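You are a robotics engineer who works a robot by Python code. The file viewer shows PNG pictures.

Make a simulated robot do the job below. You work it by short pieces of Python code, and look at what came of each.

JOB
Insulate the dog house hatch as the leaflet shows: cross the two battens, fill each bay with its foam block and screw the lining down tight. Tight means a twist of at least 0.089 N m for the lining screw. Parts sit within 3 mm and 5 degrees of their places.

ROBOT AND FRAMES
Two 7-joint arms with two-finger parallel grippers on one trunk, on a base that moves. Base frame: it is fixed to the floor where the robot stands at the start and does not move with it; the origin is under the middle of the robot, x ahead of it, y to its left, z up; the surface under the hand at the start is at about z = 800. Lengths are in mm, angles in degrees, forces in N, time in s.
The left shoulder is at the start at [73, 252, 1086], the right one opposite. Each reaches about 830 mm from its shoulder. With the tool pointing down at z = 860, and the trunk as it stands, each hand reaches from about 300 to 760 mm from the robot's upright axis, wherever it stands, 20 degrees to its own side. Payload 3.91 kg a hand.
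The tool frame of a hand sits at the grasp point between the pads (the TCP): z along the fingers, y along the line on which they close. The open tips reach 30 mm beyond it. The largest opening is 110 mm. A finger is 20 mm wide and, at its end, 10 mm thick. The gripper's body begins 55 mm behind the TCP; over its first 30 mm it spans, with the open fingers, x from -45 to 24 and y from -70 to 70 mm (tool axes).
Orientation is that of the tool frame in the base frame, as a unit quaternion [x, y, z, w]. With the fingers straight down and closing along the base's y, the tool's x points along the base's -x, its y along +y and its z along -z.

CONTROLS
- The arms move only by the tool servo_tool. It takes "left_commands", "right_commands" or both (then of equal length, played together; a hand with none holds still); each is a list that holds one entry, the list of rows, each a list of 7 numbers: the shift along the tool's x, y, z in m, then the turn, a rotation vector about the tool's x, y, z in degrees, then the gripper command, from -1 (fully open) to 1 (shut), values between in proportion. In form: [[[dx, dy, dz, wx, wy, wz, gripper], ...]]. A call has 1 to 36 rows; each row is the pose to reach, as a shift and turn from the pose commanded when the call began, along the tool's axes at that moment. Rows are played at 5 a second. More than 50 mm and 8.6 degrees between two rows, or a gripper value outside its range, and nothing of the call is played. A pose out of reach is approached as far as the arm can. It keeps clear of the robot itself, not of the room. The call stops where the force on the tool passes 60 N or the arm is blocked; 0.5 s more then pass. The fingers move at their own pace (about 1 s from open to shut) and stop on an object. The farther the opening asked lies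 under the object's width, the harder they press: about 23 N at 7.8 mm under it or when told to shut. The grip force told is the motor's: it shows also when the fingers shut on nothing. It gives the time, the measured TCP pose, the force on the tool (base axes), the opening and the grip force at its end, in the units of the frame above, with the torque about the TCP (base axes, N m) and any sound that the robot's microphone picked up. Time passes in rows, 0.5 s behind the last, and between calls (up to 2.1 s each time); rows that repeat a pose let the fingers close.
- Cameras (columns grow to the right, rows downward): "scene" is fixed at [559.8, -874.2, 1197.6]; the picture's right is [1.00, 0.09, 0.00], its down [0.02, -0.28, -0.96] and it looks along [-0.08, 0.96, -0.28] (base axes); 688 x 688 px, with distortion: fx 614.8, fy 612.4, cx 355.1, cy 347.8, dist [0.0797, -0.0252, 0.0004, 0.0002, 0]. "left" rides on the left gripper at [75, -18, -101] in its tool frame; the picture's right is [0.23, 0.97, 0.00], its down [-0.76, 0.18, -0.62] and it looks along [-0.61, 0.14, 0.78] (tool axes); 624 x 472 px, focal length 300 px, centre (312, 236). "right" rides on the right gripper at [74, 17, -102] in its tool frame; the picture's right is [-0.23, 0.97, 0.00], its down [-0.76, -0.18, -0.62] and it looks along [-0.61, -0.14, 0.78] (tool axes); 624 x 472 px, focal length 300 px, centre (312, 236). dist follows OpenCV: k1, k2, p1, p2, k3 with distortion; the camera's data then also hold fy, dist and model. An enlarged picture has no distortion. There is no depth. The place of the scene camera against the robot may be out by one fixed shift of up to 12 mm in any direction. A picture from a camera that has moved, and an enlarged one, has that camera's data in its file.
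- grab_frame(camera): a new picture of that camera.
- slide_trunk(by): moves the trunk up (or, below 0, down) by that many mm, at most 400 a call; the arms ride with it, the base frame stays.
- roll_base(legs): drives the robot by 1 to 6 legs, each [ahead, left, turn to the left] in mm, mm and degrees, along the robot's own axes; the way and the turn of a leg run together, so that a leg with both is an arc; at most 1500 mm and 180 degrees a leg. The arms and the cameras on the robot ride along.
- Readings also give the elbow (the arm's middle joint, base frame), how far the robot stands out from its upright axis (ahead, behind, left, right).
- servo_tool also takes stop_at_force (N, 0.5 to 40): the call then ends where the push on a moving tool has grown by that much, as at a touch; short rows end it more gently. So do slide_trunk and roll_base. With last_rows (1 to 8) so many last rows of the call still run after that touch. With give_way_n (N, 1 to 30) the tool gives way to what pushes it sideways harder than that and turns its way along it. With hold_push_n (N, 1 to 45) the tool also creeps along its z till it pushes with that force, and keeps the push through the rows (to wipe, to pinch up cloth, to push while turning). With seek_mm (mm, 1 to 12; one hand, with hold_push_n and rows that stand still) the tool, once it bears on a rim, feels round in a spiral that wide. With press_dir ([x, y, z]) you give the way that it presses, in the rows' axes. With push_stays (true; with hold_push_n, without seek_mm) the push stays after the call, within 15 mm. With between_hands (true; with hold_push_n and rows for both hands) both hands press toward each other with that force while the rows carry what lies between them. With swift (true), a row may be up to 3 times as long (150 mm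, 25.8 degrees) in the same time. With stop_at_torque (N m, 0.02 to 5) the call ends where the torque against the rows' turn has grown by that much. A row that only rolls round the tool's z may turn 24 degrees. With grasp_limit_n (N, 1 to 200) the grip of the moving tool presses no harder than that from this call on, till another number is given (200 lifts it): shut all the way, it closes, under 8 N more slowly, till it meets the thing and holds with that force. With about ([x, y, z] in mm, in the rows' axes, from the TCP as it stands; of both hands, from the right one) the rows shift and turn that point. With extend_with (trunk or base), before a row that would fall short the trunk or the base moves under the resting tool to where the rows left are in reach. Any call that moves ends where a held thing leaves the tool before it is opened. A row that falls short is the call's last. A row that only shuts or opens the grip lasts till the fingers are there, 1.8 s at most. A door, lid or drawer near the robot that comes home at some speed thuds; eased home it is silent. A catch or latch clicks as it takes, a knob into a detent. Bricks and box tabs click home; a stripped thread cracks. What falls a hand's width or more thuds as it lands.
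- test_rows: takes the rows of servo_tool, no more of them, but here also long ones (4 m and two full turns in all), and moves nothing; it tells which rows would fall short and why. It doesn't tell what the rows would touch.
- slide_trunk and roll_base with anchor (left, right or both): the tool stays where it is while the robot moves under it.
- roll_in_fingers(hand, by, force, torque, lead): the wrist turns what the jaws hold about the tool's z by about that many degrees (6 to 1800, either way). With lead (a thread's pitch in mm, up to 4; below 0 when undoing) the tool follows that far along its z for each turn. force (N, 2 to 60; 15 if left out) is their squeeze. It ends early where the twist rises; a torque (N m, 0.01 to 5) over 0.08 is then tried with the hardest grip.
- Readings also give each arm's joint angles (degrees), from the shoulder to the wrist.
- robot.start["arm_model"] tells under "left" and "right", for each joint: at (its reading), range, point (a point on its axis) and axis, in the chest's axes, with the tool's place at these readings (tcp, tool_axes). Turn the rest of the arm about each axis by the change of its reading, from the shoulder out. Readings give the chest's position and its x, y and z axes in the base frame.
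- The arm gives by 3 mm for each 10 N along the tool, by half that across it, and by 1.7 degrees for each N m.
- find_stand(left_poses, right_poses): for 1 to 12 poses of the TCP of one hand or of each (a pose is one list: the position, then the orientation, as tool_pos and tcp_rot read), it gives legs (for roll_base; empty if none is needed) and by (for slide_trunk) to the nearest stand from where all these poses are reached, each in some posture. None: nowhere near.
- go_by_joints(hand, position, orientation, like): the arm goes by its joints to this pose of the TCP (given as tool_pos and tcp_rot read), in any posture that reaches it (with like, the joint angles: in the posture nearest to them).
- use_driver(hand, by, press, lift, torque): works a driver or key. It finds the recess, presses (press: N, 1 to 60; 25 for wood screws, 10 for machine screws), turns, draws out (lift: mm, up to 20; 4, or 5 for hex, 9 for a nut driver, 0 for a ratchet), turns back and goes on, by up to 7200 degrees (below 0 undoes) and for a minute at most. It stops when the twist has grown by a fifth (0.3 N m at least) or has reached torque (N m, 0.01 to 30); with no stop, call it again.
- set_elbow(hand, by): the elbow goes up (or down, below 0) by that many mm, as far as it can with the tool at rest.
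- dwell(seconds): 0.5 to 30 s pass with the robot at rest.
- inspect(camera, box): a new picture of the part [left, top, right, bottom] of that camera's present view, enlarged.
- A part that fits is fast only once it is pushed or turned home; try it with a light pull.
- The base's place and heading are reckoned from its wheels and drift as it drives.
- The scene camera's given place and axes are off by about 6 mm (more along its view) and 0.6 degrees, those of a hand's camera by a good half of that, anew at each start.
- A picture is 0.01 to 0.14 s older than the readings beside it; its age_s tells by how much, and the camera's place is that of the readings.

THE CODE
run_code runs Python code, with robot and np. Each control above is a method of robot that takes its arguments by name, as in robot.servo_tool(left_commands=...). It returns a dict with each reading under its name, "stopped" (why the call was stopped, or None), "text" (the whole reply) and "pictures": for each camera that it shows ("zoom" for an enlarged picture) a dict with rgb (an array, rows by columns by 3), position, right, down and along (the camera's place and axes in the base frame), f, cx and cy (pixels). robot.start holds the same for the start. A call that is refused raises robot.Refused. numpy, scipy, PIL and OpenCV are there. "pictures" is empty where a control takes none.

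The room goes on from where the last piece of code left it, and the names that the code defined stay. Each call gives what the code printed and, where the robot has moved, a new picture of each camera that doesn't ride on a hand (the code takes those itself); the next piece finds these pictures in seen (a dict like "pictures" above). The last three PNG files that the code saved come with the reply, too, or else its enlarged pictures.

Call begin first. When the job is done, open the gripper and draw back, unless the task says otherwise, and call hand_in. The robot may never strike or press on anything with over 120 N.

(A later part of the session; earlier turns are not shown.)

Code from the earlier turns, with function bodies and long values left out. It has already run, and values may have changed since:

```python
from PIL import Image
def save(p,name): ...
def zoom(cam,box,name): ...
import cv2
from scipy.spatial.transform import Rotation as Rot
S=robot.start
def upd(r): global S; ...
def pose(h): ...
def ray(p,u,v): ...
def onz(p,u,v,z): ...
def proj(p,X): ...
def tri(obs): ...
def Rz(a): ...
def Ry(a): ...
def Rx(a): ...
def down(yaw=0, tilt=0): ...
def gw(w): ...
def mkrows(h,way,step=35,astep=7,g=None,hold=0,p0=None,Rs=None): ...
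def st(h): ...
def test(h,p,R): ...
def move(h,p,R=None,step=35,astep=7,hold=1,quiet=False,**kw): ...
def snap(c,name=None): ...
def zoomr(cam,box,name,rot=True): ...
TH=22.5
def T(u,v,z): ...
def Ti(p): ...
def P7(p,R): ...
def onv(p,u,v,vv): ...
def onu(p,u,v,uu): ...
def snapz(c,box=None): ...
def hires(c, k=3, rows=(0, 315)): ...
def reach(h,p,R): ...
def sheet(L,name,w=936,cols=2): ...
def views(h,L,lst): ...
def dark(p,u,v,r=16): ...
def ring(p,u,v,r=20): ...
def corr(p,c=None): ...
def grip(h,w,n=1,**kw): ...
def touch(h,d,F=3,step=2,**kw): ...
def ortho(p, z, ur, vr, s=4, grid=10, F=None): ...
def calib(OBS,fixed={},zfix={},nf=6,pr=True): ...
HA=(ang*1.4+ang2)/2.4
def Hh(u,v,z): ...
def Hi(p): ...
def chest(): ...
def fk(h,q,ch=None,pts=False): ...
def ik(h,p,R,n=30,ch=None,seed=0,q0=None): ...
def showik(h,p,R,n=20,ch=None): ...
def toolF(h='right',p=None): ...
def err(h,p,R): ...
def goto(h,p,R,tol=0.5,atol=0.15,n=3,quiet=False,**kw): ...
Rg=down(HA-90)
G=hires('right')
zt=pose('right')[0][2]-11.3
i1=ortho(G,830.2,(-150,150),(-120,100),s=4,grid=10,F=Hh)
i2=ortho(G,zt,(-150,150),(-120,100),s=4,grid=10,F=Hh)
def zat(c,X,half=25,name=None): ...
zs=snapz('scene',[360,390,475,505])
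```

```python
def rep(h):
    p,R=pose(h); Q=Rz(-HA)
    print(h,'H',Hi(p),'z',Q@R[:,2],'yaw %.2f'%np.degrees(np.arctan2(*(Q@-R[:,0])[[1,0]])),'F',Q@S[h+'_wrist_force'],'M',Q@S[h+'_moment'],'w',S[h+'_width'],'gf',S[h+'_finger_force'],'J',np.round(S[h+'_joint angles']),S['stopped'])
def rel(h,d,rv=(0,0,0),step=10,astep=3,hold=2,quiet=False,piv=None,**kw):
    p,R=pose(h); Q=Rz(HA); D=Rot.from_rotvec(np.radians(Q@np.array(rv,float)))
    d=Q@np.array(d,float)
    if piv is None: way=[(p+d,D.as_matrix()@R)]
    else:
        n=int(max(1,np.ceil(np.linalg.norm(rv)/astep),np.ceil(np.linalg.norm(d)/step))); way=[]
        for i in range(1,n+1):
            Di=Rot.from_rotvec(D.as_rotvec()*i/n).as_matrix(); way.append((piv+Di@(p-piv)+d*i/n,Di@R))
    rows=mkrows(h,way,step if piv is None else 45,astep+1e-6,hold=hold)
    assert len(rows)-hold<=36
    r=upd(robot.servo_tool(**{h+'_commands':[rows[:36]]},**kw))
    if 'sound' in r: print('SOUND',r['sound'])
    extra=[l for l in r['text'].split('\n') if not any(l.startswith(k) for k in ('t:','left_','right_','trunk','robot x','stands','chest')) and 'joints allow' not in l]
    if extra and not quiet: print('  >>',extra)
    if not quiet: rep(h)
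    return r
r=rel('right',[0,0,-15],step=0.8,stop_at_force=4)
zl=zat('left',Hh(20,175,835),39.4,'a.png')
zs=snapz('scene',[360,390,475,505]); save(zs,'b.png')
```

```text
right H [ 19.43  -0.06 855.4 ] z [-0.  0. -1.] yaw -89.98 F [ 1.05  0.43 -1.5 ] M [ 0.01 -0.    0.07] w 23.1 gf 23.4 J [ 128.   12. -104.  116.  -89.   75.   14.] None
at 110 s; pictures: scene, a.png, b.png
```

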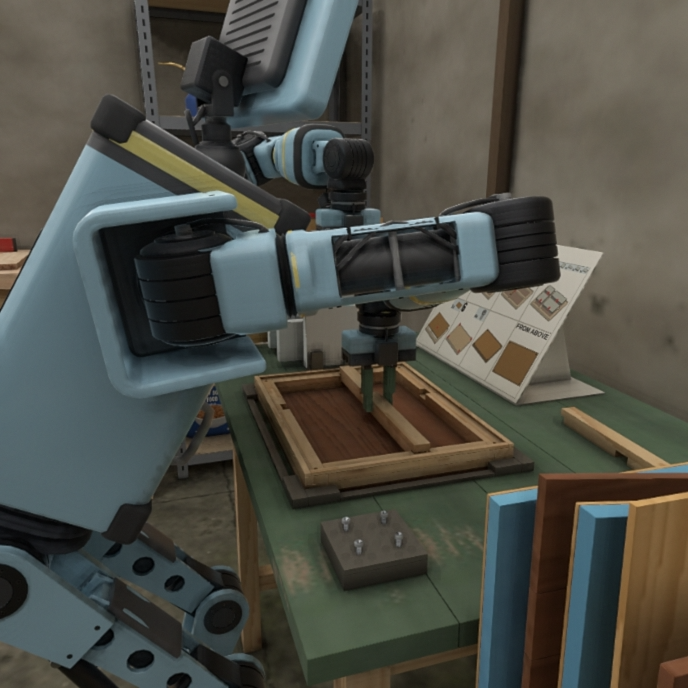

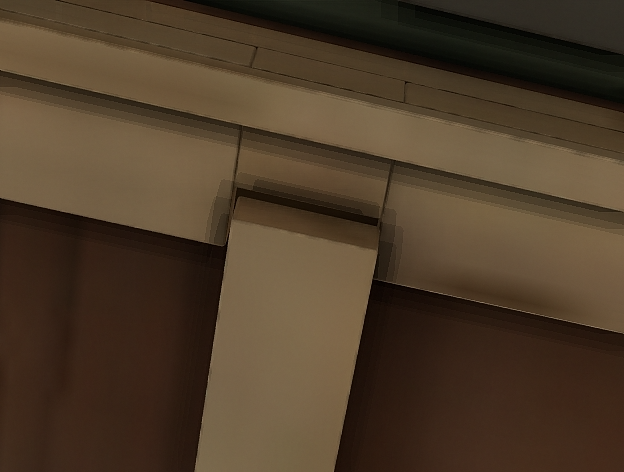

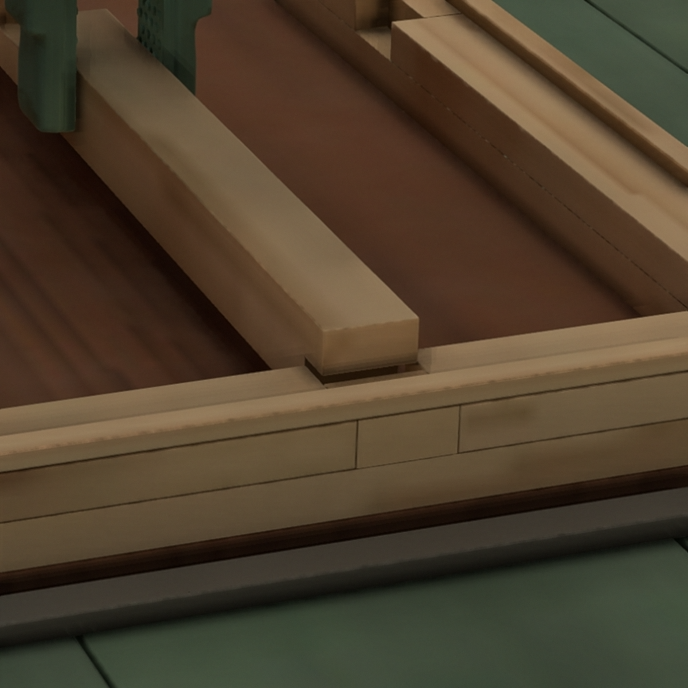

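```python
rel('right',[-0.3,0,0],[0,0,0.08])
r=rel('right',[0,0,-18],step=0.6,stop_at_force=6)
zl=zat('left',Hh(20,175,835),39.4,'a.png')
zs=snapz('scene',[360,390,475,505]); save(zs,'b.png')
```

```text
right H [ 19.85  -0.35 855.8 ] z [-0.  0. -1.] yaw -89.98 F [ 0.14  0.59 -1.1 ] M [-0.02 -0.    0.  ] w 23.1 gf 23.3 J [ 128.   12. -104.  116.  -89.   75.   14.] None
  >> ["stopped in row 20 (right hand): the force on the tool changed by as much as was asked; the commanded pose now lies on the row's line, as far along as the tool got"]
right H [ 19.13  -0.26 847.7 ] z [ 0.    0.01 -1.  ] yaw -89.98 F [-0.67 -0.04 -0.6 ] M [-0.02 -0.    0.  ] w 23.1 gf 23.0 J [ 127.   13. -105.  116.  -90.   74.   14.] stopped in row 20 (right hand): the force on the tool changed by as much as was asked; the commanded pose now lies on the row's line, as far along as the tool got
at 115 s; pictures: scene, a.png, b.png
```

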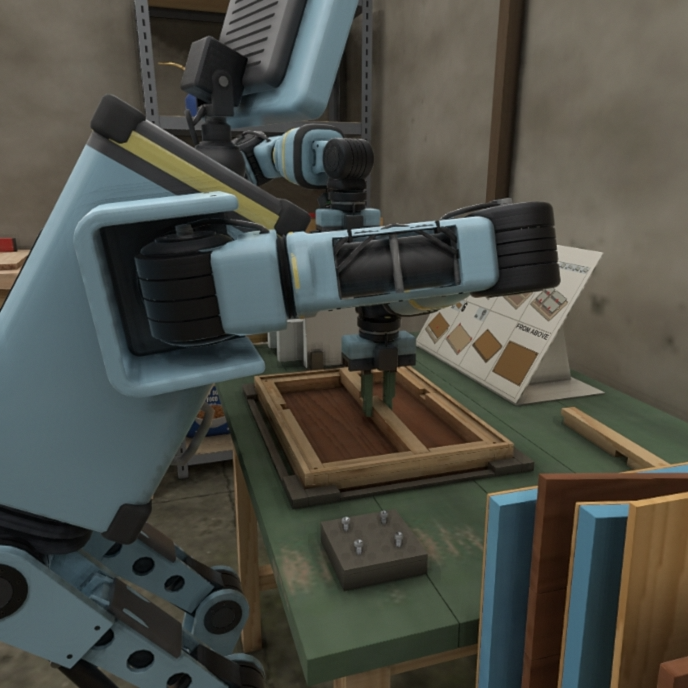

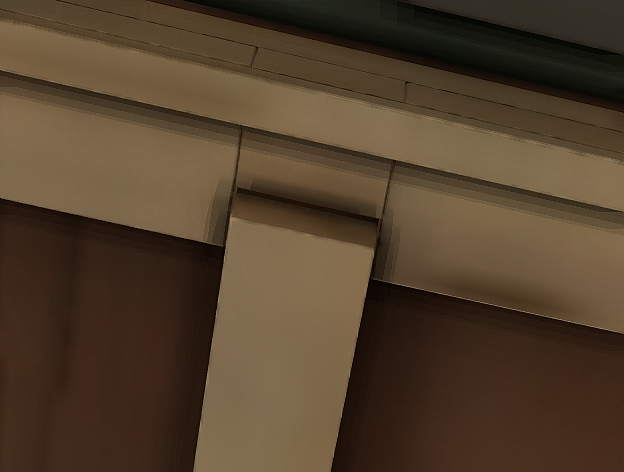

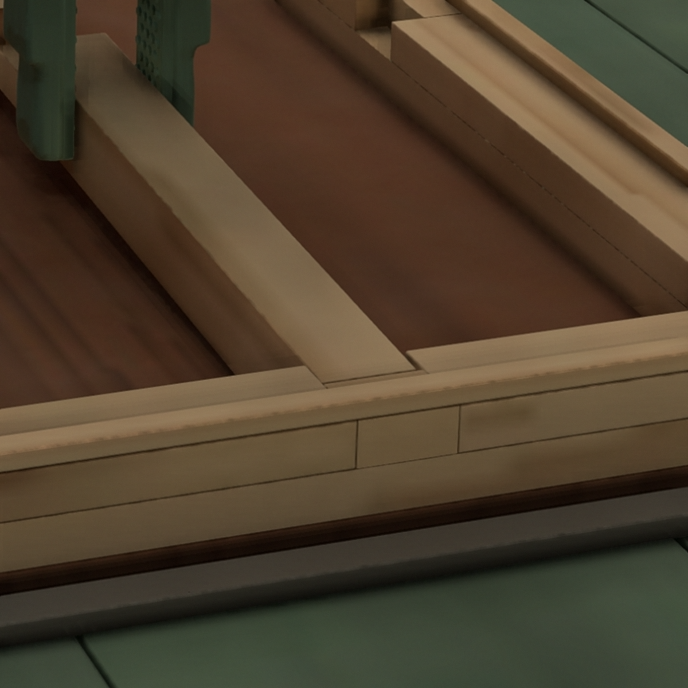

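```python
rel('right',[-0.5,0,0],[0,0,0.2])
zl=zat('left',Hh(20,175,835),39.4,'a.png')
r=rel('right',[0,0,-10],step=0.5,stop_at_force=6)
zl=zat('left',Hh(20,175,835),39.4,'c.png')
zs=snapz('scene',[360,390,475,505]); save(zs,'b.png')
```

```text
right H [ 18.67  -0.07 847.9 ] z [ 0.  0. -1.] yaw -89.66 F [ 0.88 -2.54  0.4 ] M [ 0.14  0.04 -0.14] w 23.1 gf 23.2 J [ 127.   12. -105.  117.  -91.   75.   14.] None
  >> ["stopped in row 5 (right hand): the force on the tool changed by as much as was asked; the commanded pose now lies on the row's line, as far along as the tool got"]
right H [ 18.67  -0.07 847.7 ] z [ 0. -0. -1.] yaw -89.73 F [ 0.35 -1.23  0.9 ] M [-0.01  0.01 -0.02] w 23.1 gf 22.4 J [ 127.   12. -105.  116.  -90.   75.   14.] stopped in row 5 (right hand): the force on the tool changed by as much as was asked; the commanded pose now lies on the row's line, as far along as the tool got
at 118 s; pictures: scene, a.png, c.png, b.png
```

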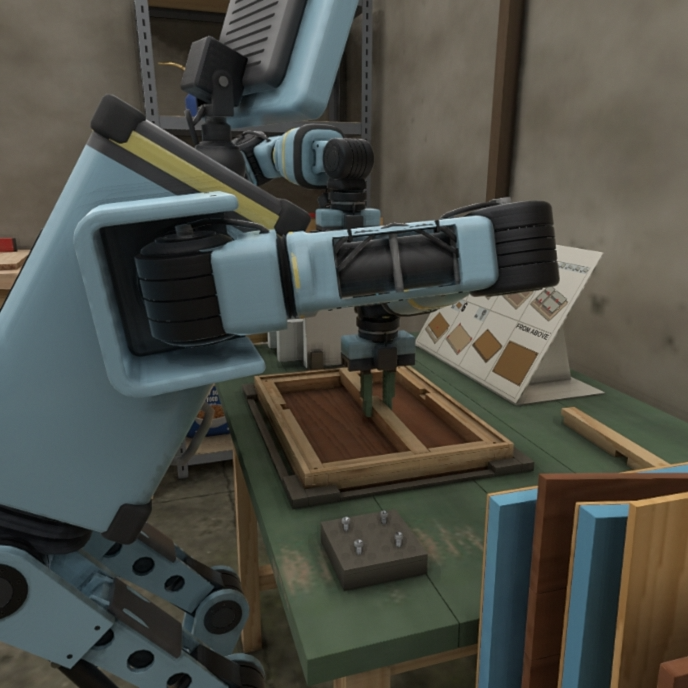

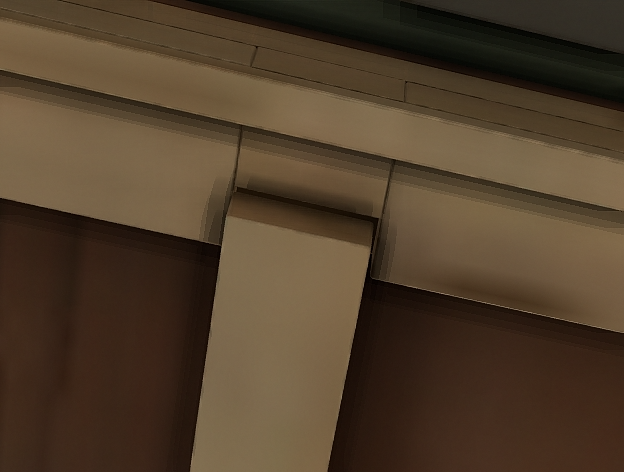

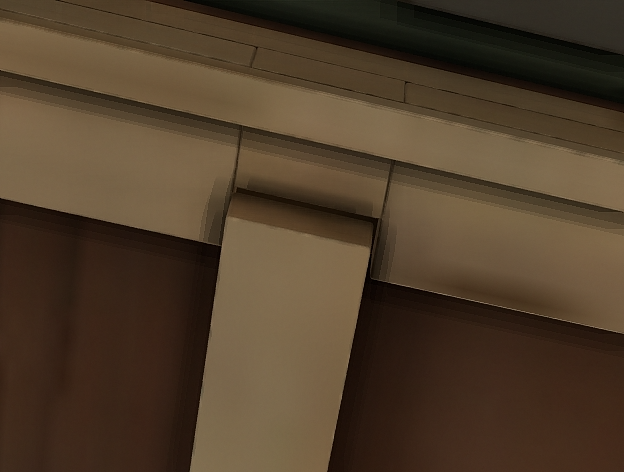

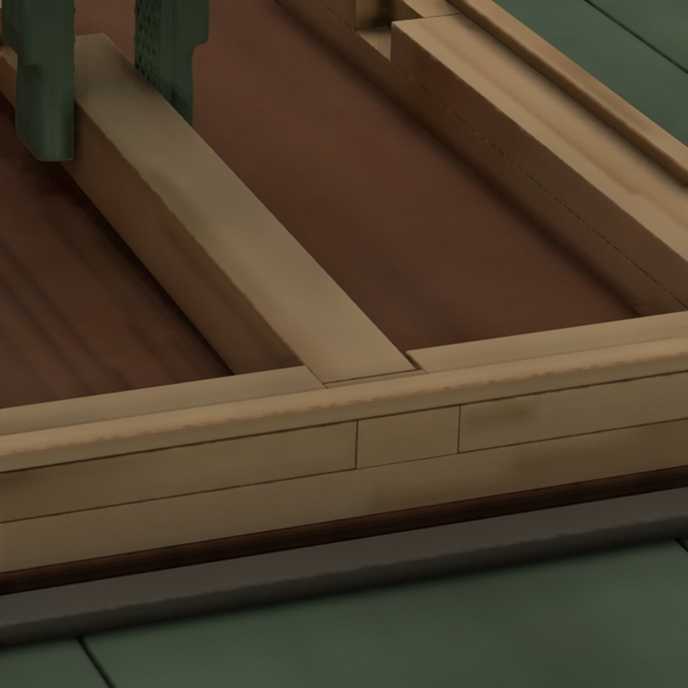

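```python
rel('right',[0.5,0,0.3],[0,0,-0.2])
def big(p,name,box,s=4):
    im=p['rgb'][box[1]:box[3],box[0]:box[2]]
    im=np.clip(cv2.resize(im,None,fx=s,fy=s,interpolation=cv2.INTER_CUBIC).astype(float)*1.6,0,255).astype(np.uint8)
    Image.fromarray(im).save(name)
zl=zat('left',Hh(20,175,835),39.4); big(zl,'a.png',[190,150,430,310])
```

```text
right H [ 18.8   -0.01 847.7 ] z [ 0. -0. -1.] yaw -89.67 F [ 0.11 -3.09  0.4 ] M [-0.01  0.01  0.01] w 23.1 gf 22.7 J [ 127.   12. -105.  116.  -90.   75.   14.] None
at 118 s; pictures: scene, a.png
```

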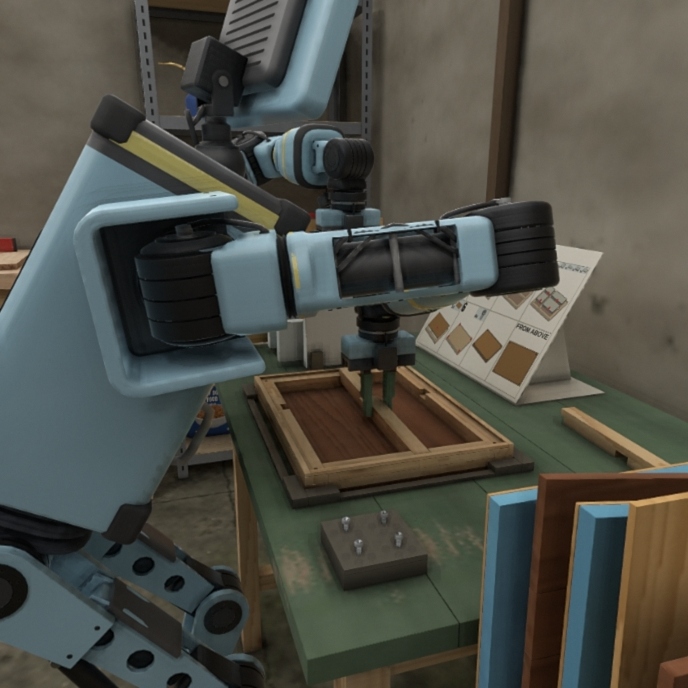

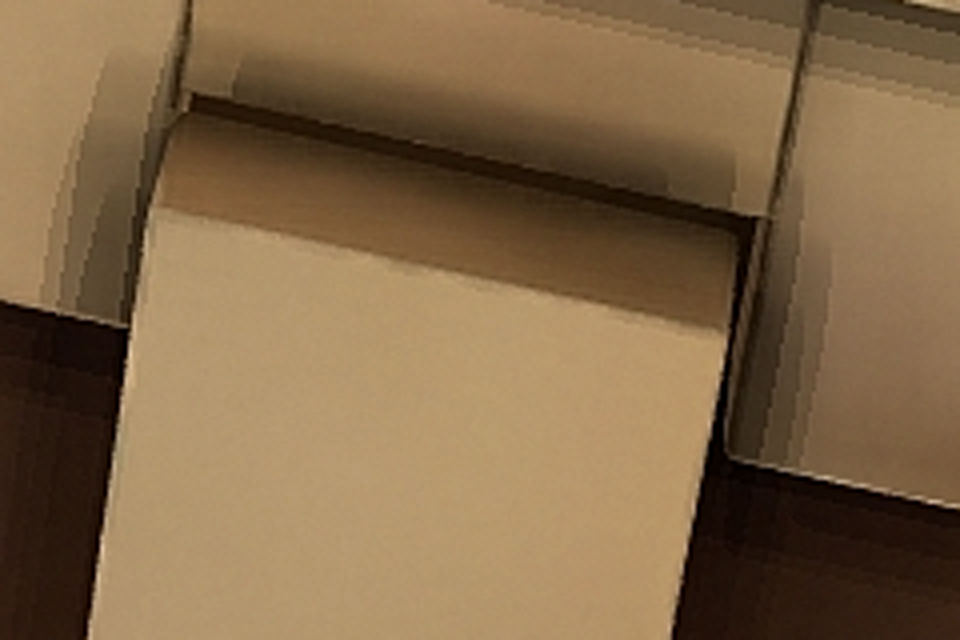

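```python
rel('right',[0.4,-0.6,0],[0,0,-0.15])
zl=zat('left',Hh(20,175,835),39.4); big(zl,'a.png',[190,150,430,310])
r=rel('right',[0,0,-10],step=0.5,stop_at_force=6)
zl=zat('left',Hh(20,175,835),39.4); big(zl,'b.png',[190,150,430,310])
```

```text
right H [ 19.71  -0.18 847.6 ] z [ 0. -0. -1.] yaw -89.73 F [-0.37  0.92  0.4 ] M [-0.16 -0.01 -0.04] w 23.1 gf 22.4 J [ 127.   12. -105.  116.  -90.   75.   14.] None
  >> ["stopped in row 16 (right hand): the force on the tool changed by as much as was asked; the commanded pose now lies on the row's line, as far along as the tool got"]
right H [ 20.68  -0.7  842.3 ] z [ 0.01 -0.01 -1.  ] yaw -89.57 F [-0.52 -0.21  0.  ] M [-0.23  0.02 -0.01] w 23.1 gf 23.3 J [ 127.   12. -106.  116.  -91.   75.   14.] stopped in row 16 (right hand): the force on the tool changed by as much as was asked; the commanded pose now lies on the row's line, as far along as the tool got
at 123 s; pictures: scene, a.png, b.png
```

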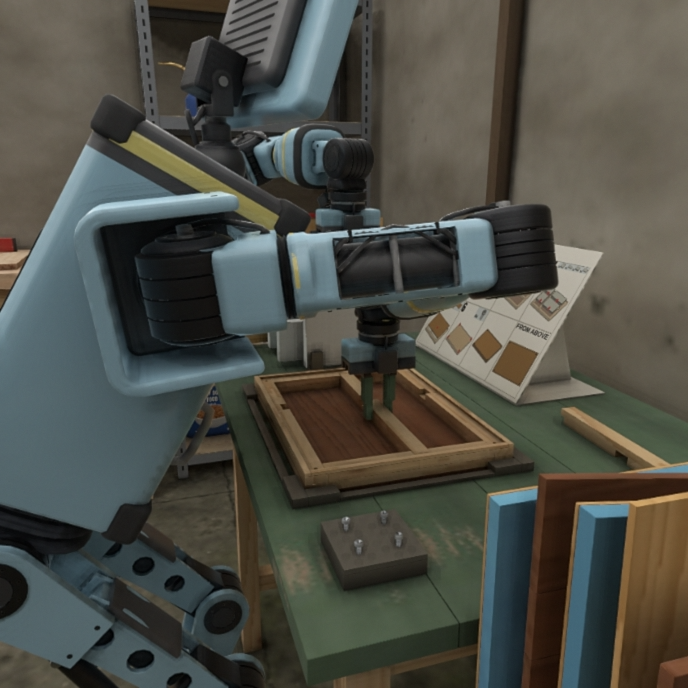

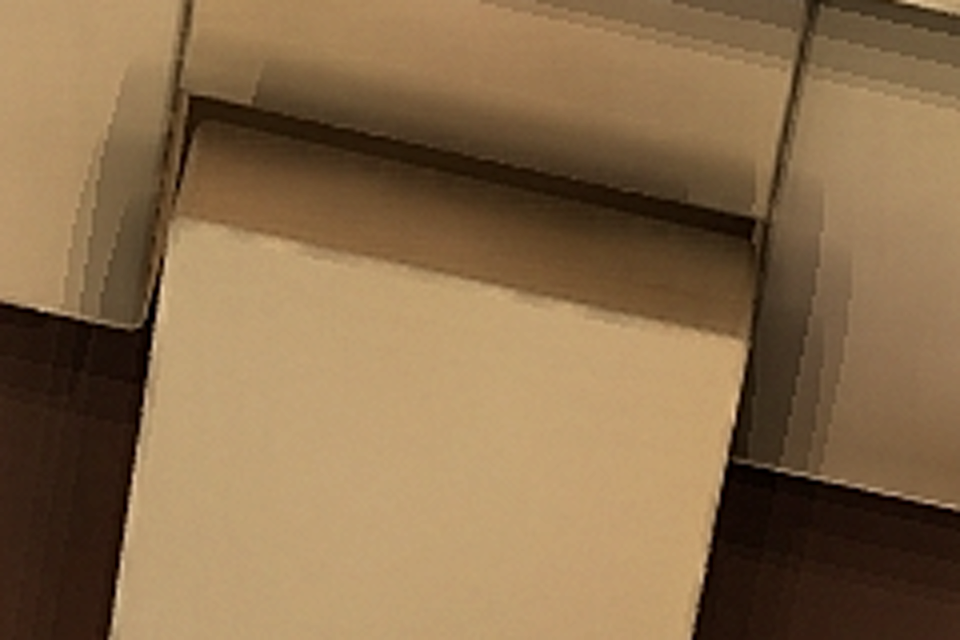

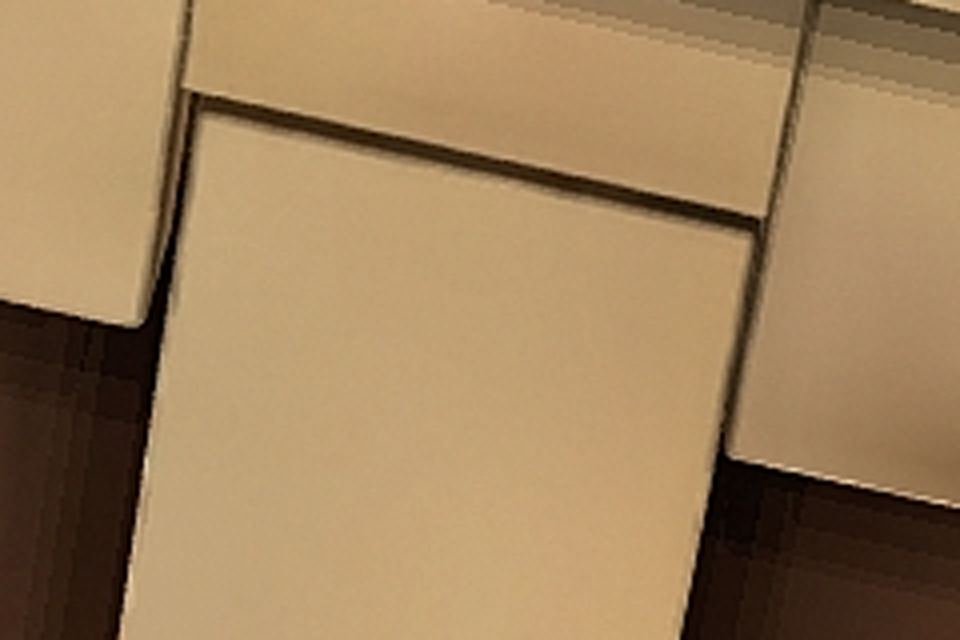

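```python
r=rel('right',[0,0,-6],step=0.5,stop_at_force=15)
grip('right',50,2)
rel('right',[0,0,90],step=25)
zs=snapz('scene',[250,340,480,570]); save(zs,'b.png')
sb=(T(802.57,-477.22,0)+T(826.02,-478.26,0)+T(813.36,-219.02,0)+T(835.95,-220.27,0))/4
SBa=-np.degrees(np.arctan2(10.36,258.1)); print(Ti(sb),SBa)
Rs=down(TH-90+SBa)
print(reach('right',sb+[0,0,836],Rs)); print(reach('right',sb+[0,0,900],Rs))
```

```text
right H [ 20.64  -0.79 842.1 ] z [ 0. -0. -1.] yaw -89.57 F [ 0.26 -1.95 12.1 ] M [-0.15  0.1  -0.02] w 23.1 gf 23.3 J [ 126.   12. -106.  116.  -91.   75.   14.] None
right pos [533.3  69.2 842.2] z [ 0.01 -0.   -1.  ] y [0.92 0.39 0.  ] F [-0.3, -0.6, 1.0] M [-0.01, 0.01, 0.04] w 50.3 gf 0.0 J [126.6, 12.1, -105.7, 116.0, -91.3, 74.7, 13.7] stop None
right H [ 20.26   0.35 926.2 ] z [ 0.01 -0.   -1.  ] yaw -89.57 F [ 0.59 -0.14 -0.2 ] M [ 0.02 -0.01  0.03] w 50.3 gf 0.2 J [134.  14. -97. 117. -80.  81.  12.] None
[ 819.48 -348.69    0.  ] -2.2985888942968415
(True, 'every row is in reach')
(True, 'every row is in reach')
at 129 s; pictures: scene, b.png
```

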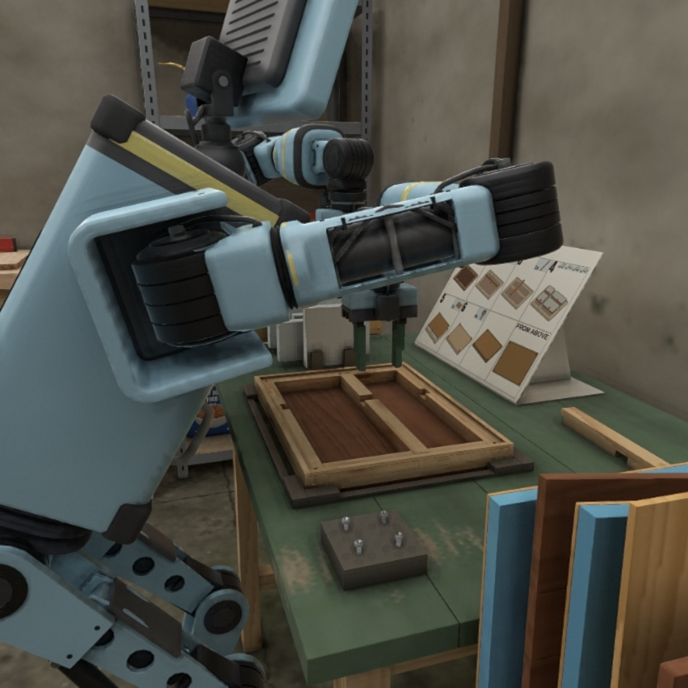

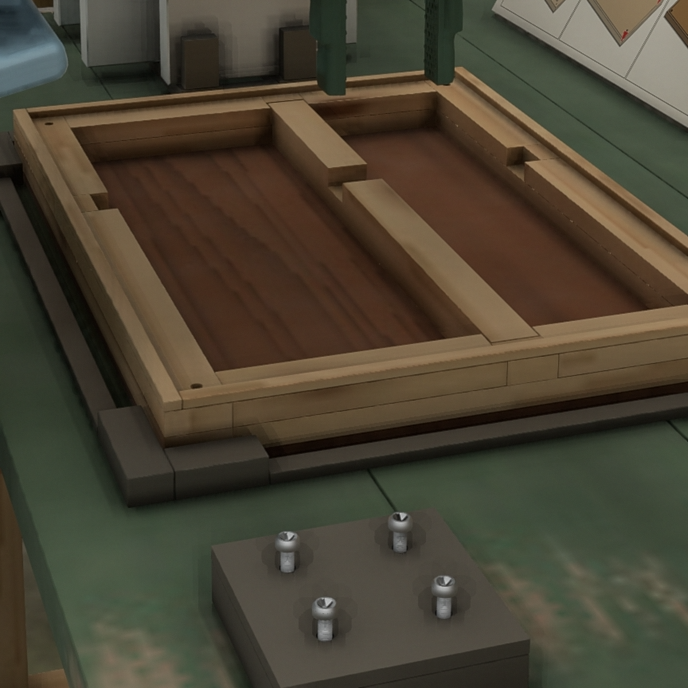

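```python
move('right',T(640,-338,930),down(TH-90),quiet=True)
gp=sb+Rz(TH+SBa)@np.array([0,10,0])
move('right',gp+[0,0,930],Rs,quiet=True)
goto('right',gp+[0,0,875],Rs)
G=hires('right')
Image.fromarray(ortho(G,824.5,(760,880),(-490,-250),s=6,grid=5)).save('b.png')
print(Ti(pose('right')[0]),Ti(S['right_elbow']))
```

```text
right H [ 322.11 -201.45  873.3 ] err [-1.95  0.32  1.7 ] [-0.1  -0.06 -0.16] F [ 0.16 -0.39 -0.4 ] M [-0.01  0.04  0.  ] w 50.3 J [ 124.   22. -101.   56.  -82.   83.  -53.] None
[ 821.83 -339.    873.3 ] [ 551.52 -489.09 1096.8 ]
at 136 s; pictures: scene, b.png
```

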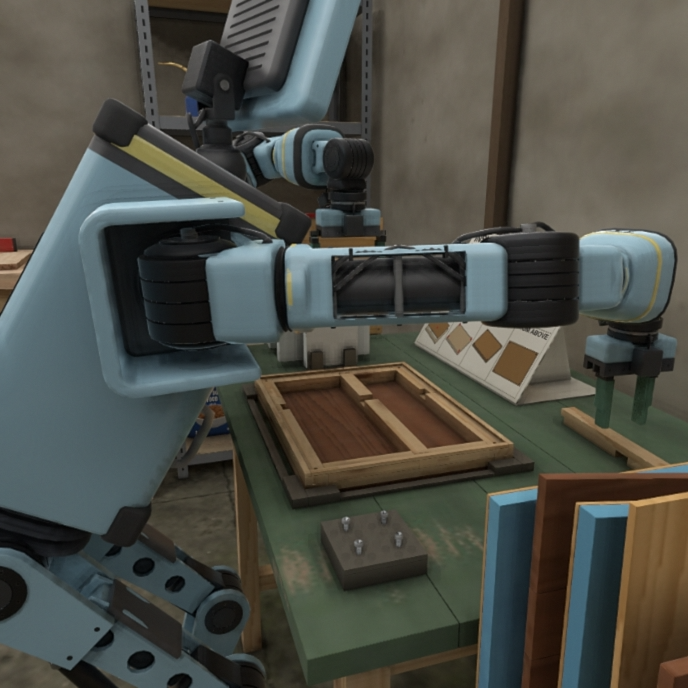

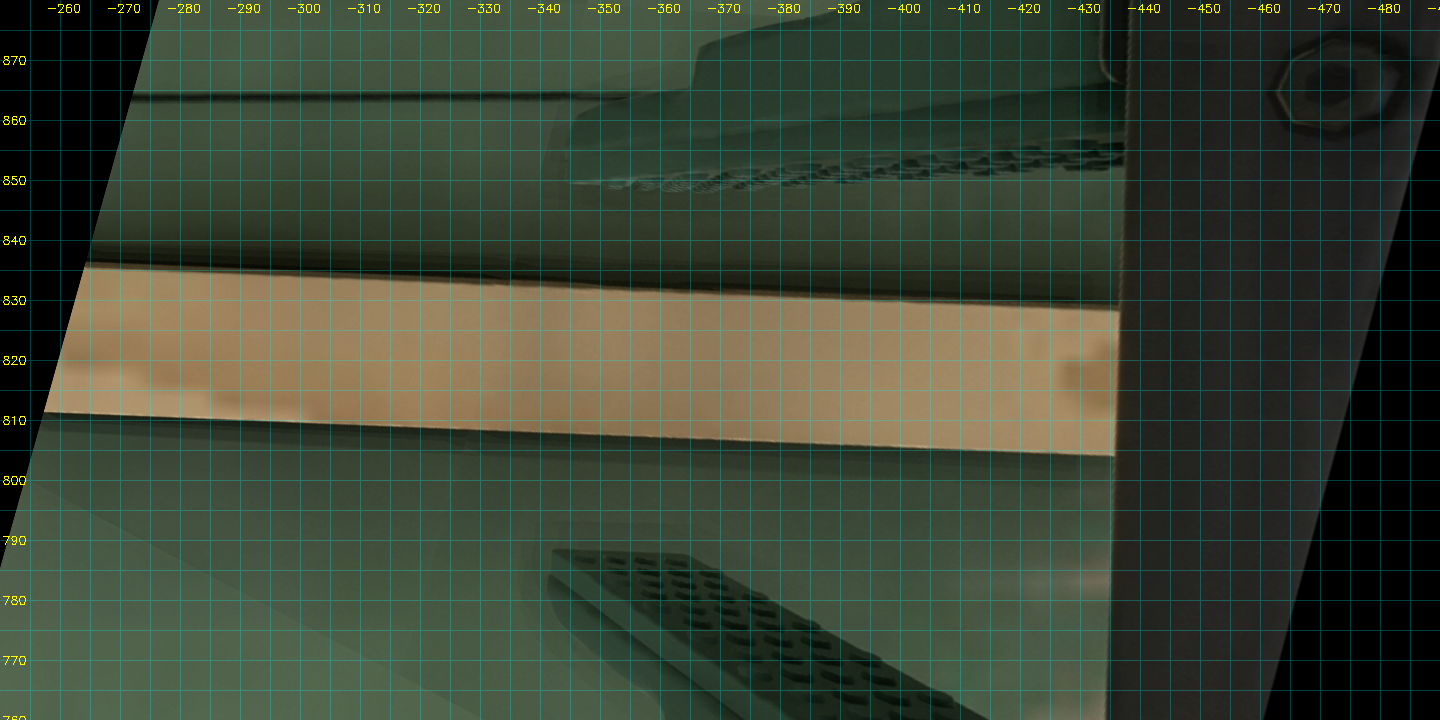

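```python
goto('right',gp+[0,0,836],Rs,stop_at_force=8,n=2,step=8)
grip('right',-1,3)
print('grasp',Rz(-TH-SBa)@(pose('right')[0]-sb))
move('right',gp+[0,0,900],Rs,quiet=True,step=20)
move('right',T(680,-330,905),Rs,quiet=True,step=25)
Rg=down(HA)
print(reach('right',Hh(0,-60,905),Rg))
move('right',Hh(10,-80,905),Rg,step=25,astep=6,quiet=True)
print(reach('right',Hh(-10,45,905),Rg))
move('right',Hh(-10,45,905),Rg,step=25,quiet=True)
goto('right',Hh(-10,45,872),Rg,n=1)
G=hires('right'); save(G,'a.png')
```

```text
right H [ 320.64 -200.82  835.3 ] err [-0.47 -0.31  0.7 ] [0.35 0.09 0.16] F [-0.8  -0.86  0.1 ] M [ 0.01 -0.02  0.03] w 50.3 J [ 120.   21. -102.   56.  -84.   80.  -53.] None
right pos [887.3   1.4 835.2] z [ 0. -0. -1.] y [0.94 0.34 0.  ] F [-0.2, -0.1, -0.3] M [0.01, -0.01, 0.02] w 23.2 gf 23.1 J [120.5, 21.3, -101.9, 55.5, -83.6, 80.1, -52.8] stop None
grasp [  0.4   10.46 835.2 ]
(True, 'every row is in reach')
(True, 'every row is in reach')
right H [-10.25  44.65 871.4 ] err [0.25 0.35 0.6 ] [0.   0.   0.23] F [ 0.4  0.7 -0.5] M [-0.01  0.02  0.02] w 23.2 J [127.   5. -99. 114. -88.  80. -70.] None
at 151 s; pictures: scene, a.png
```

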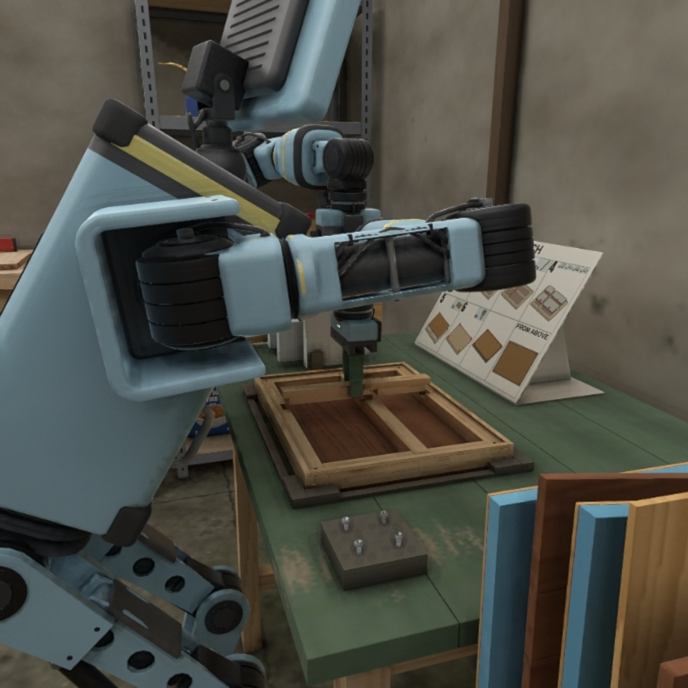

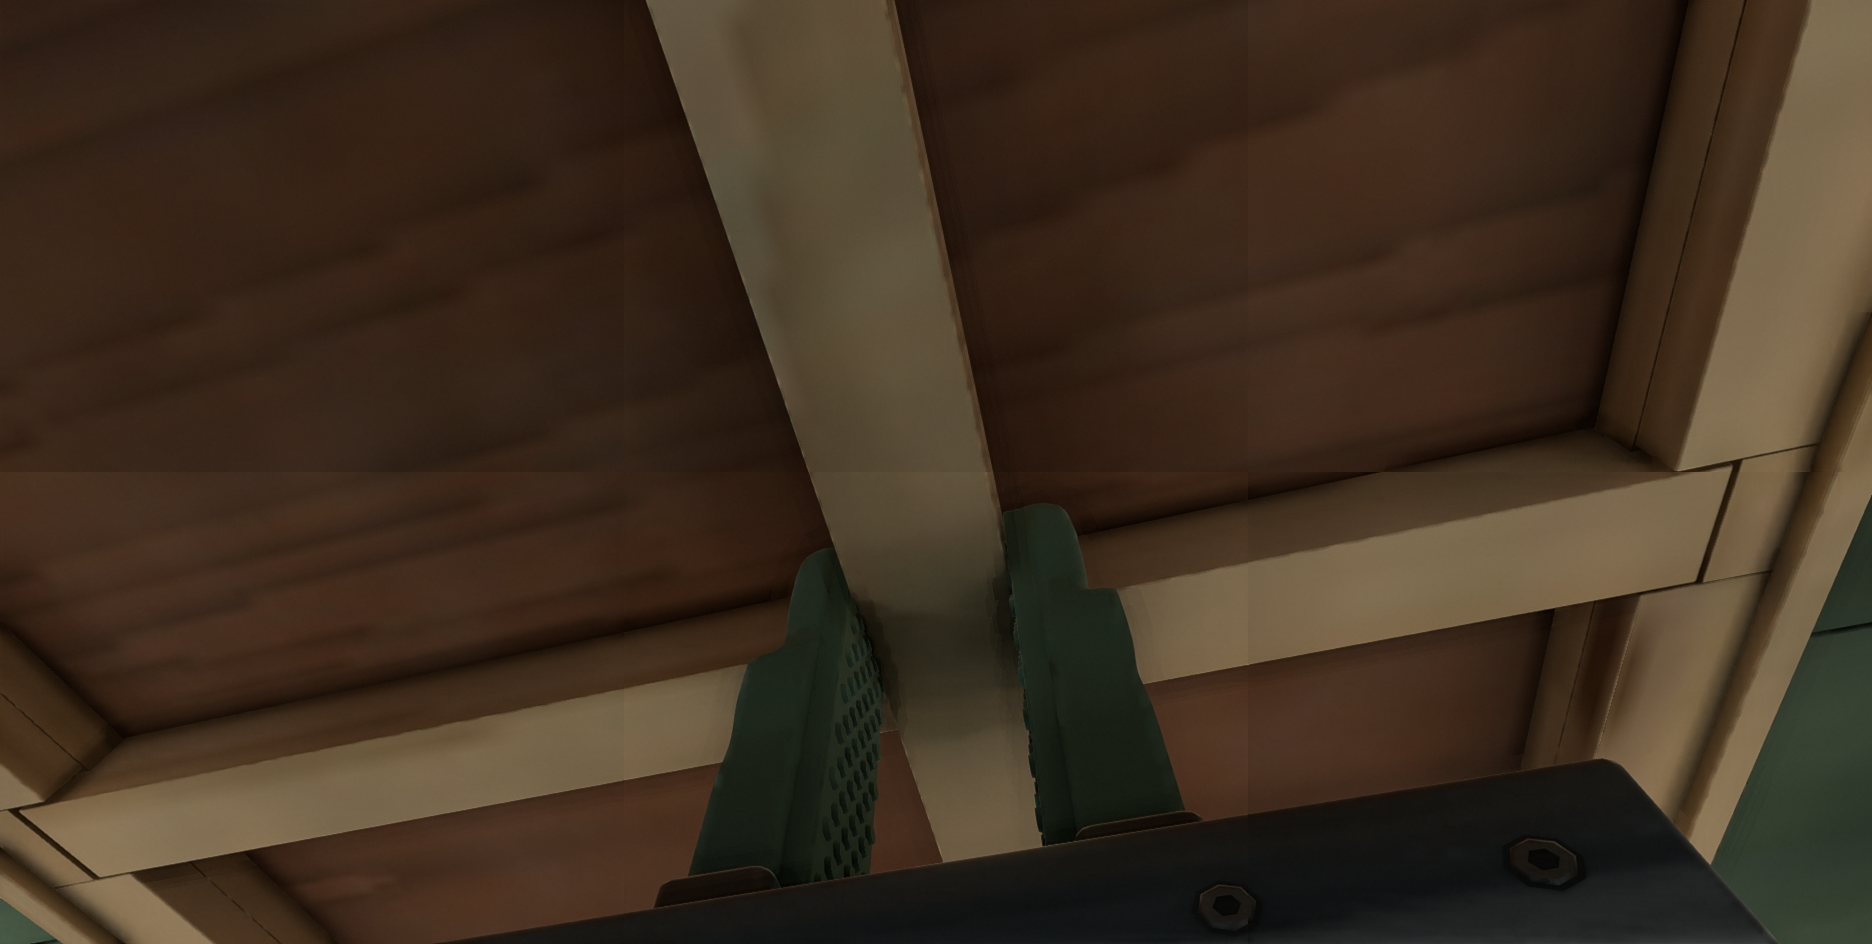

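```python
pl=Hh(15,200,1000); Rl=down(HA-90,-12)
print(reach('left',pl,Rl))
move('left',pl,Rl,hold=2)
GL=hires('left'); save(GL,'a.png')
zs=snapz('scene',[270,340,440,510]); save(zs,'b.png')
```

```text
(True, 'every row is in reach')
left pos [ 449.3  250.5 1001.5] z [ 0.08 -0.19 -0.98] y [0.92 0.39 0.  ] F [-0.1, 0.0, 0.2] M [0.02, 0.01, -0.05] w 110.1 gf 0.1 J [-25.1, 120.7, 73.5, 133.9, 115.2, -76.5, -19.5] stop None
at 152 s; pictures: scene, a.png, b.png
```

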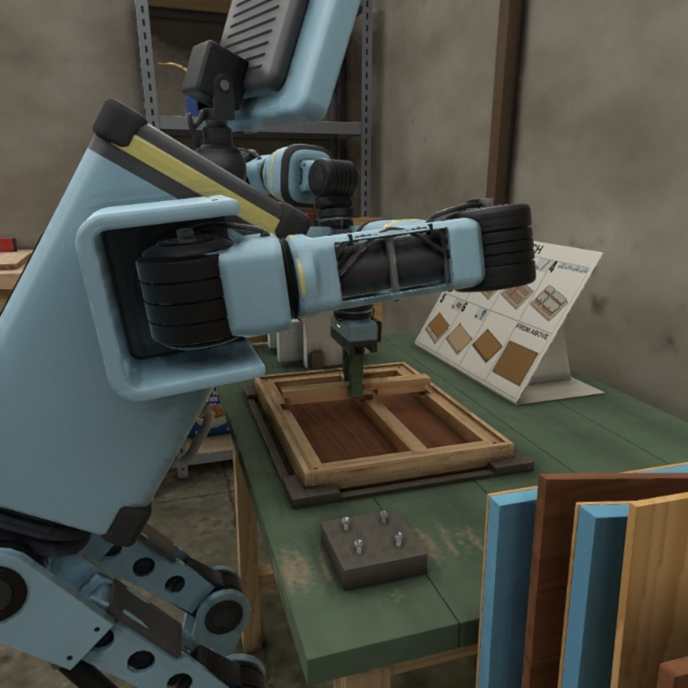

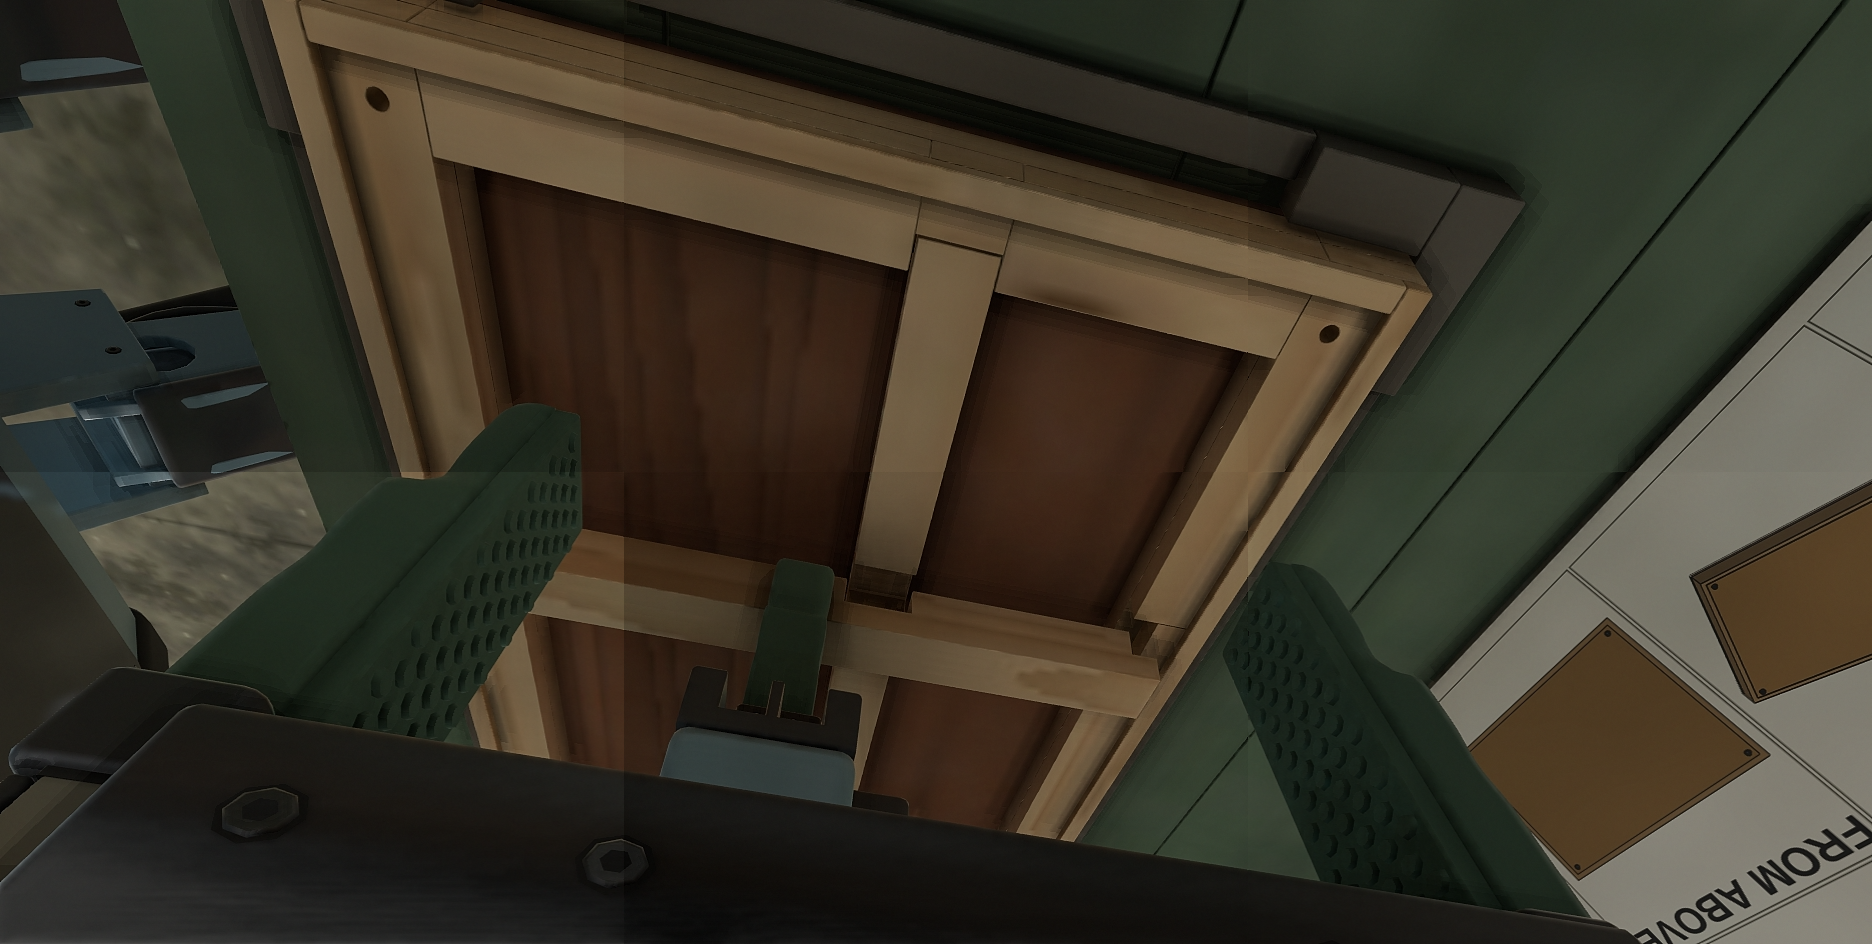

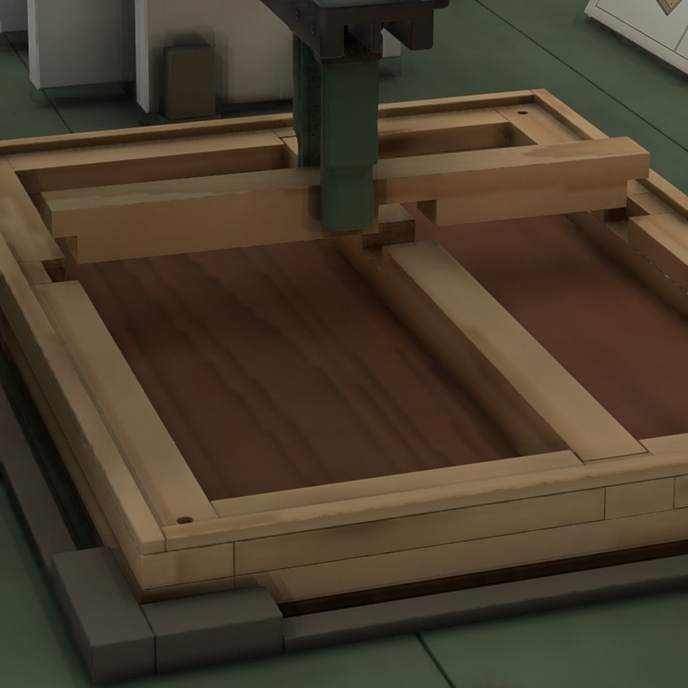

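```python
g=corr(G); 
for z in (830.2,833):
    print(z,[Hi(onz(g,u,v,z))[:2] for u,v in [(19,810),(98,878),(1735,462),(1703,582),(1679,470),(1810,0),(1600,735)]])
zt=pose('right')[0][2]-10.9
print([Hi(onz(g,u,v,zt))[:2] for u,v in [(646,0),(888,0),(944,861),(997,530)]])
l=corr(GL)
print('long batten at notch',[Hi(onz(l,u,v,830.2))[:2] for u,v in [(854,565),(916,575),(918,238),(1002,256),(377,99),(1329,333)]])
zb=pose('right')[0][2]-35
print('short notch bottom',[Hi(onz(l,u,v,zb))[:2] for u,v in [(848,579),(913,591),(1130,631),(583,530)]])
zl=zat('left',Hh(20,57,835),39.4,'a.png'); zl2=zat('left',Hh(125,57,835),39.4,'b.png')
```

```text
830.2 [array([  10.27, -182.54]), array([  34.62, -183.4 ]), array([  9.33, 182.42]), array([ 34.04, 183.53]), array([  8.68, 173.44]), array([-57.53, 173.43]), array([ 70.15, 172.38])]
833 [array([   8.51, -177.94]), array([  32.41, -178.78]), array([  7.59, 180.21]), array([ 31.84, 181.3 ]), array([  6.95, 171.4 ]), array([-58.03, 171.39]), array([ 67.28, 170.36])]
[array([-91.5 ,  33.57]), array([-85.5 ,  58.25]), array([44.49, 33.42]), array([-22.93,  57.4 ])]
long batten at notch [array([ 5.67, 58.82]), array([29.35, 60.11]), array([  3.75, 180.68]), array([ 27.4 , 181.72]), array([-135.48,  180.1 ]), array([125.94, 184.11])]
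short notch bottom [array([ 4.33, 56.88]), array([29.12, 57.4 ]), array([115.58,  59.23]), array([-91.89,  54.91])]
at 152 s; pictures: a.png, b.png
```

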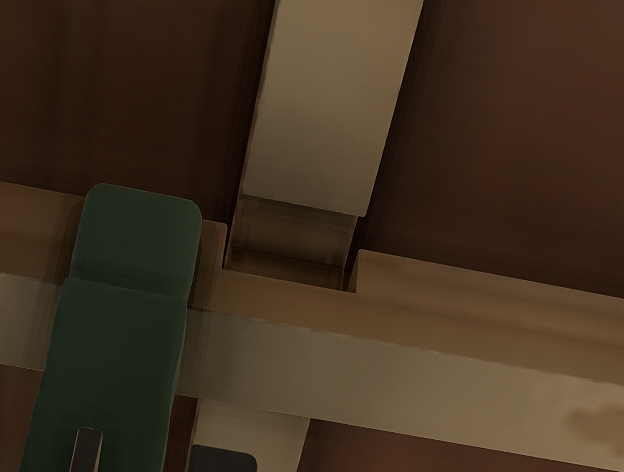

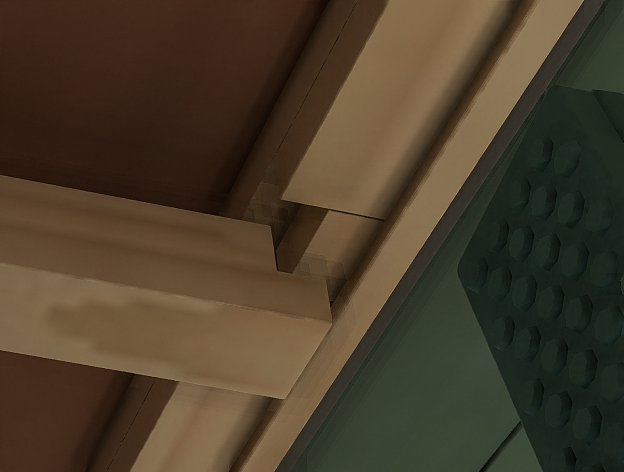

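```python
rel('right',[0.7,0.2,-3],[0,0,0.15])
r=rel('right',[0,0,-13],step=0.5,stop_at_force=4)
zl=zat('left',Hh(20,57,830),39.4,'a.png'); zl2=zat('left',Hh(125,50,830),39.4,'b.png')
zs=snapz('scene',[255,350,370,465]); save(zs,'c.png')
```

```text
right H [ -9.07  45.13 869.5 ] z [ 0.  0. -1.] yaw -0.23 F [-0.29  0.34 -0.2 ] M [-0.   -0.01  0.01] w 23.2 gf 23.0 J [127.   4. -99. 114. -88.  80. -70.] None
right H [ -8.52  44.36 856.5 ] z [ 0.  0. -1.] yaw -0.23 F [-0.09 -0.72 -0.3 ] M [ 0.01 -0.   -0.01] w 23.2 gf 23.0 J [ 126.    4. -101.  114.  -90.   79.  -70.] None
at 158 s; pictures: scene, a.png, b.png, c.png
```

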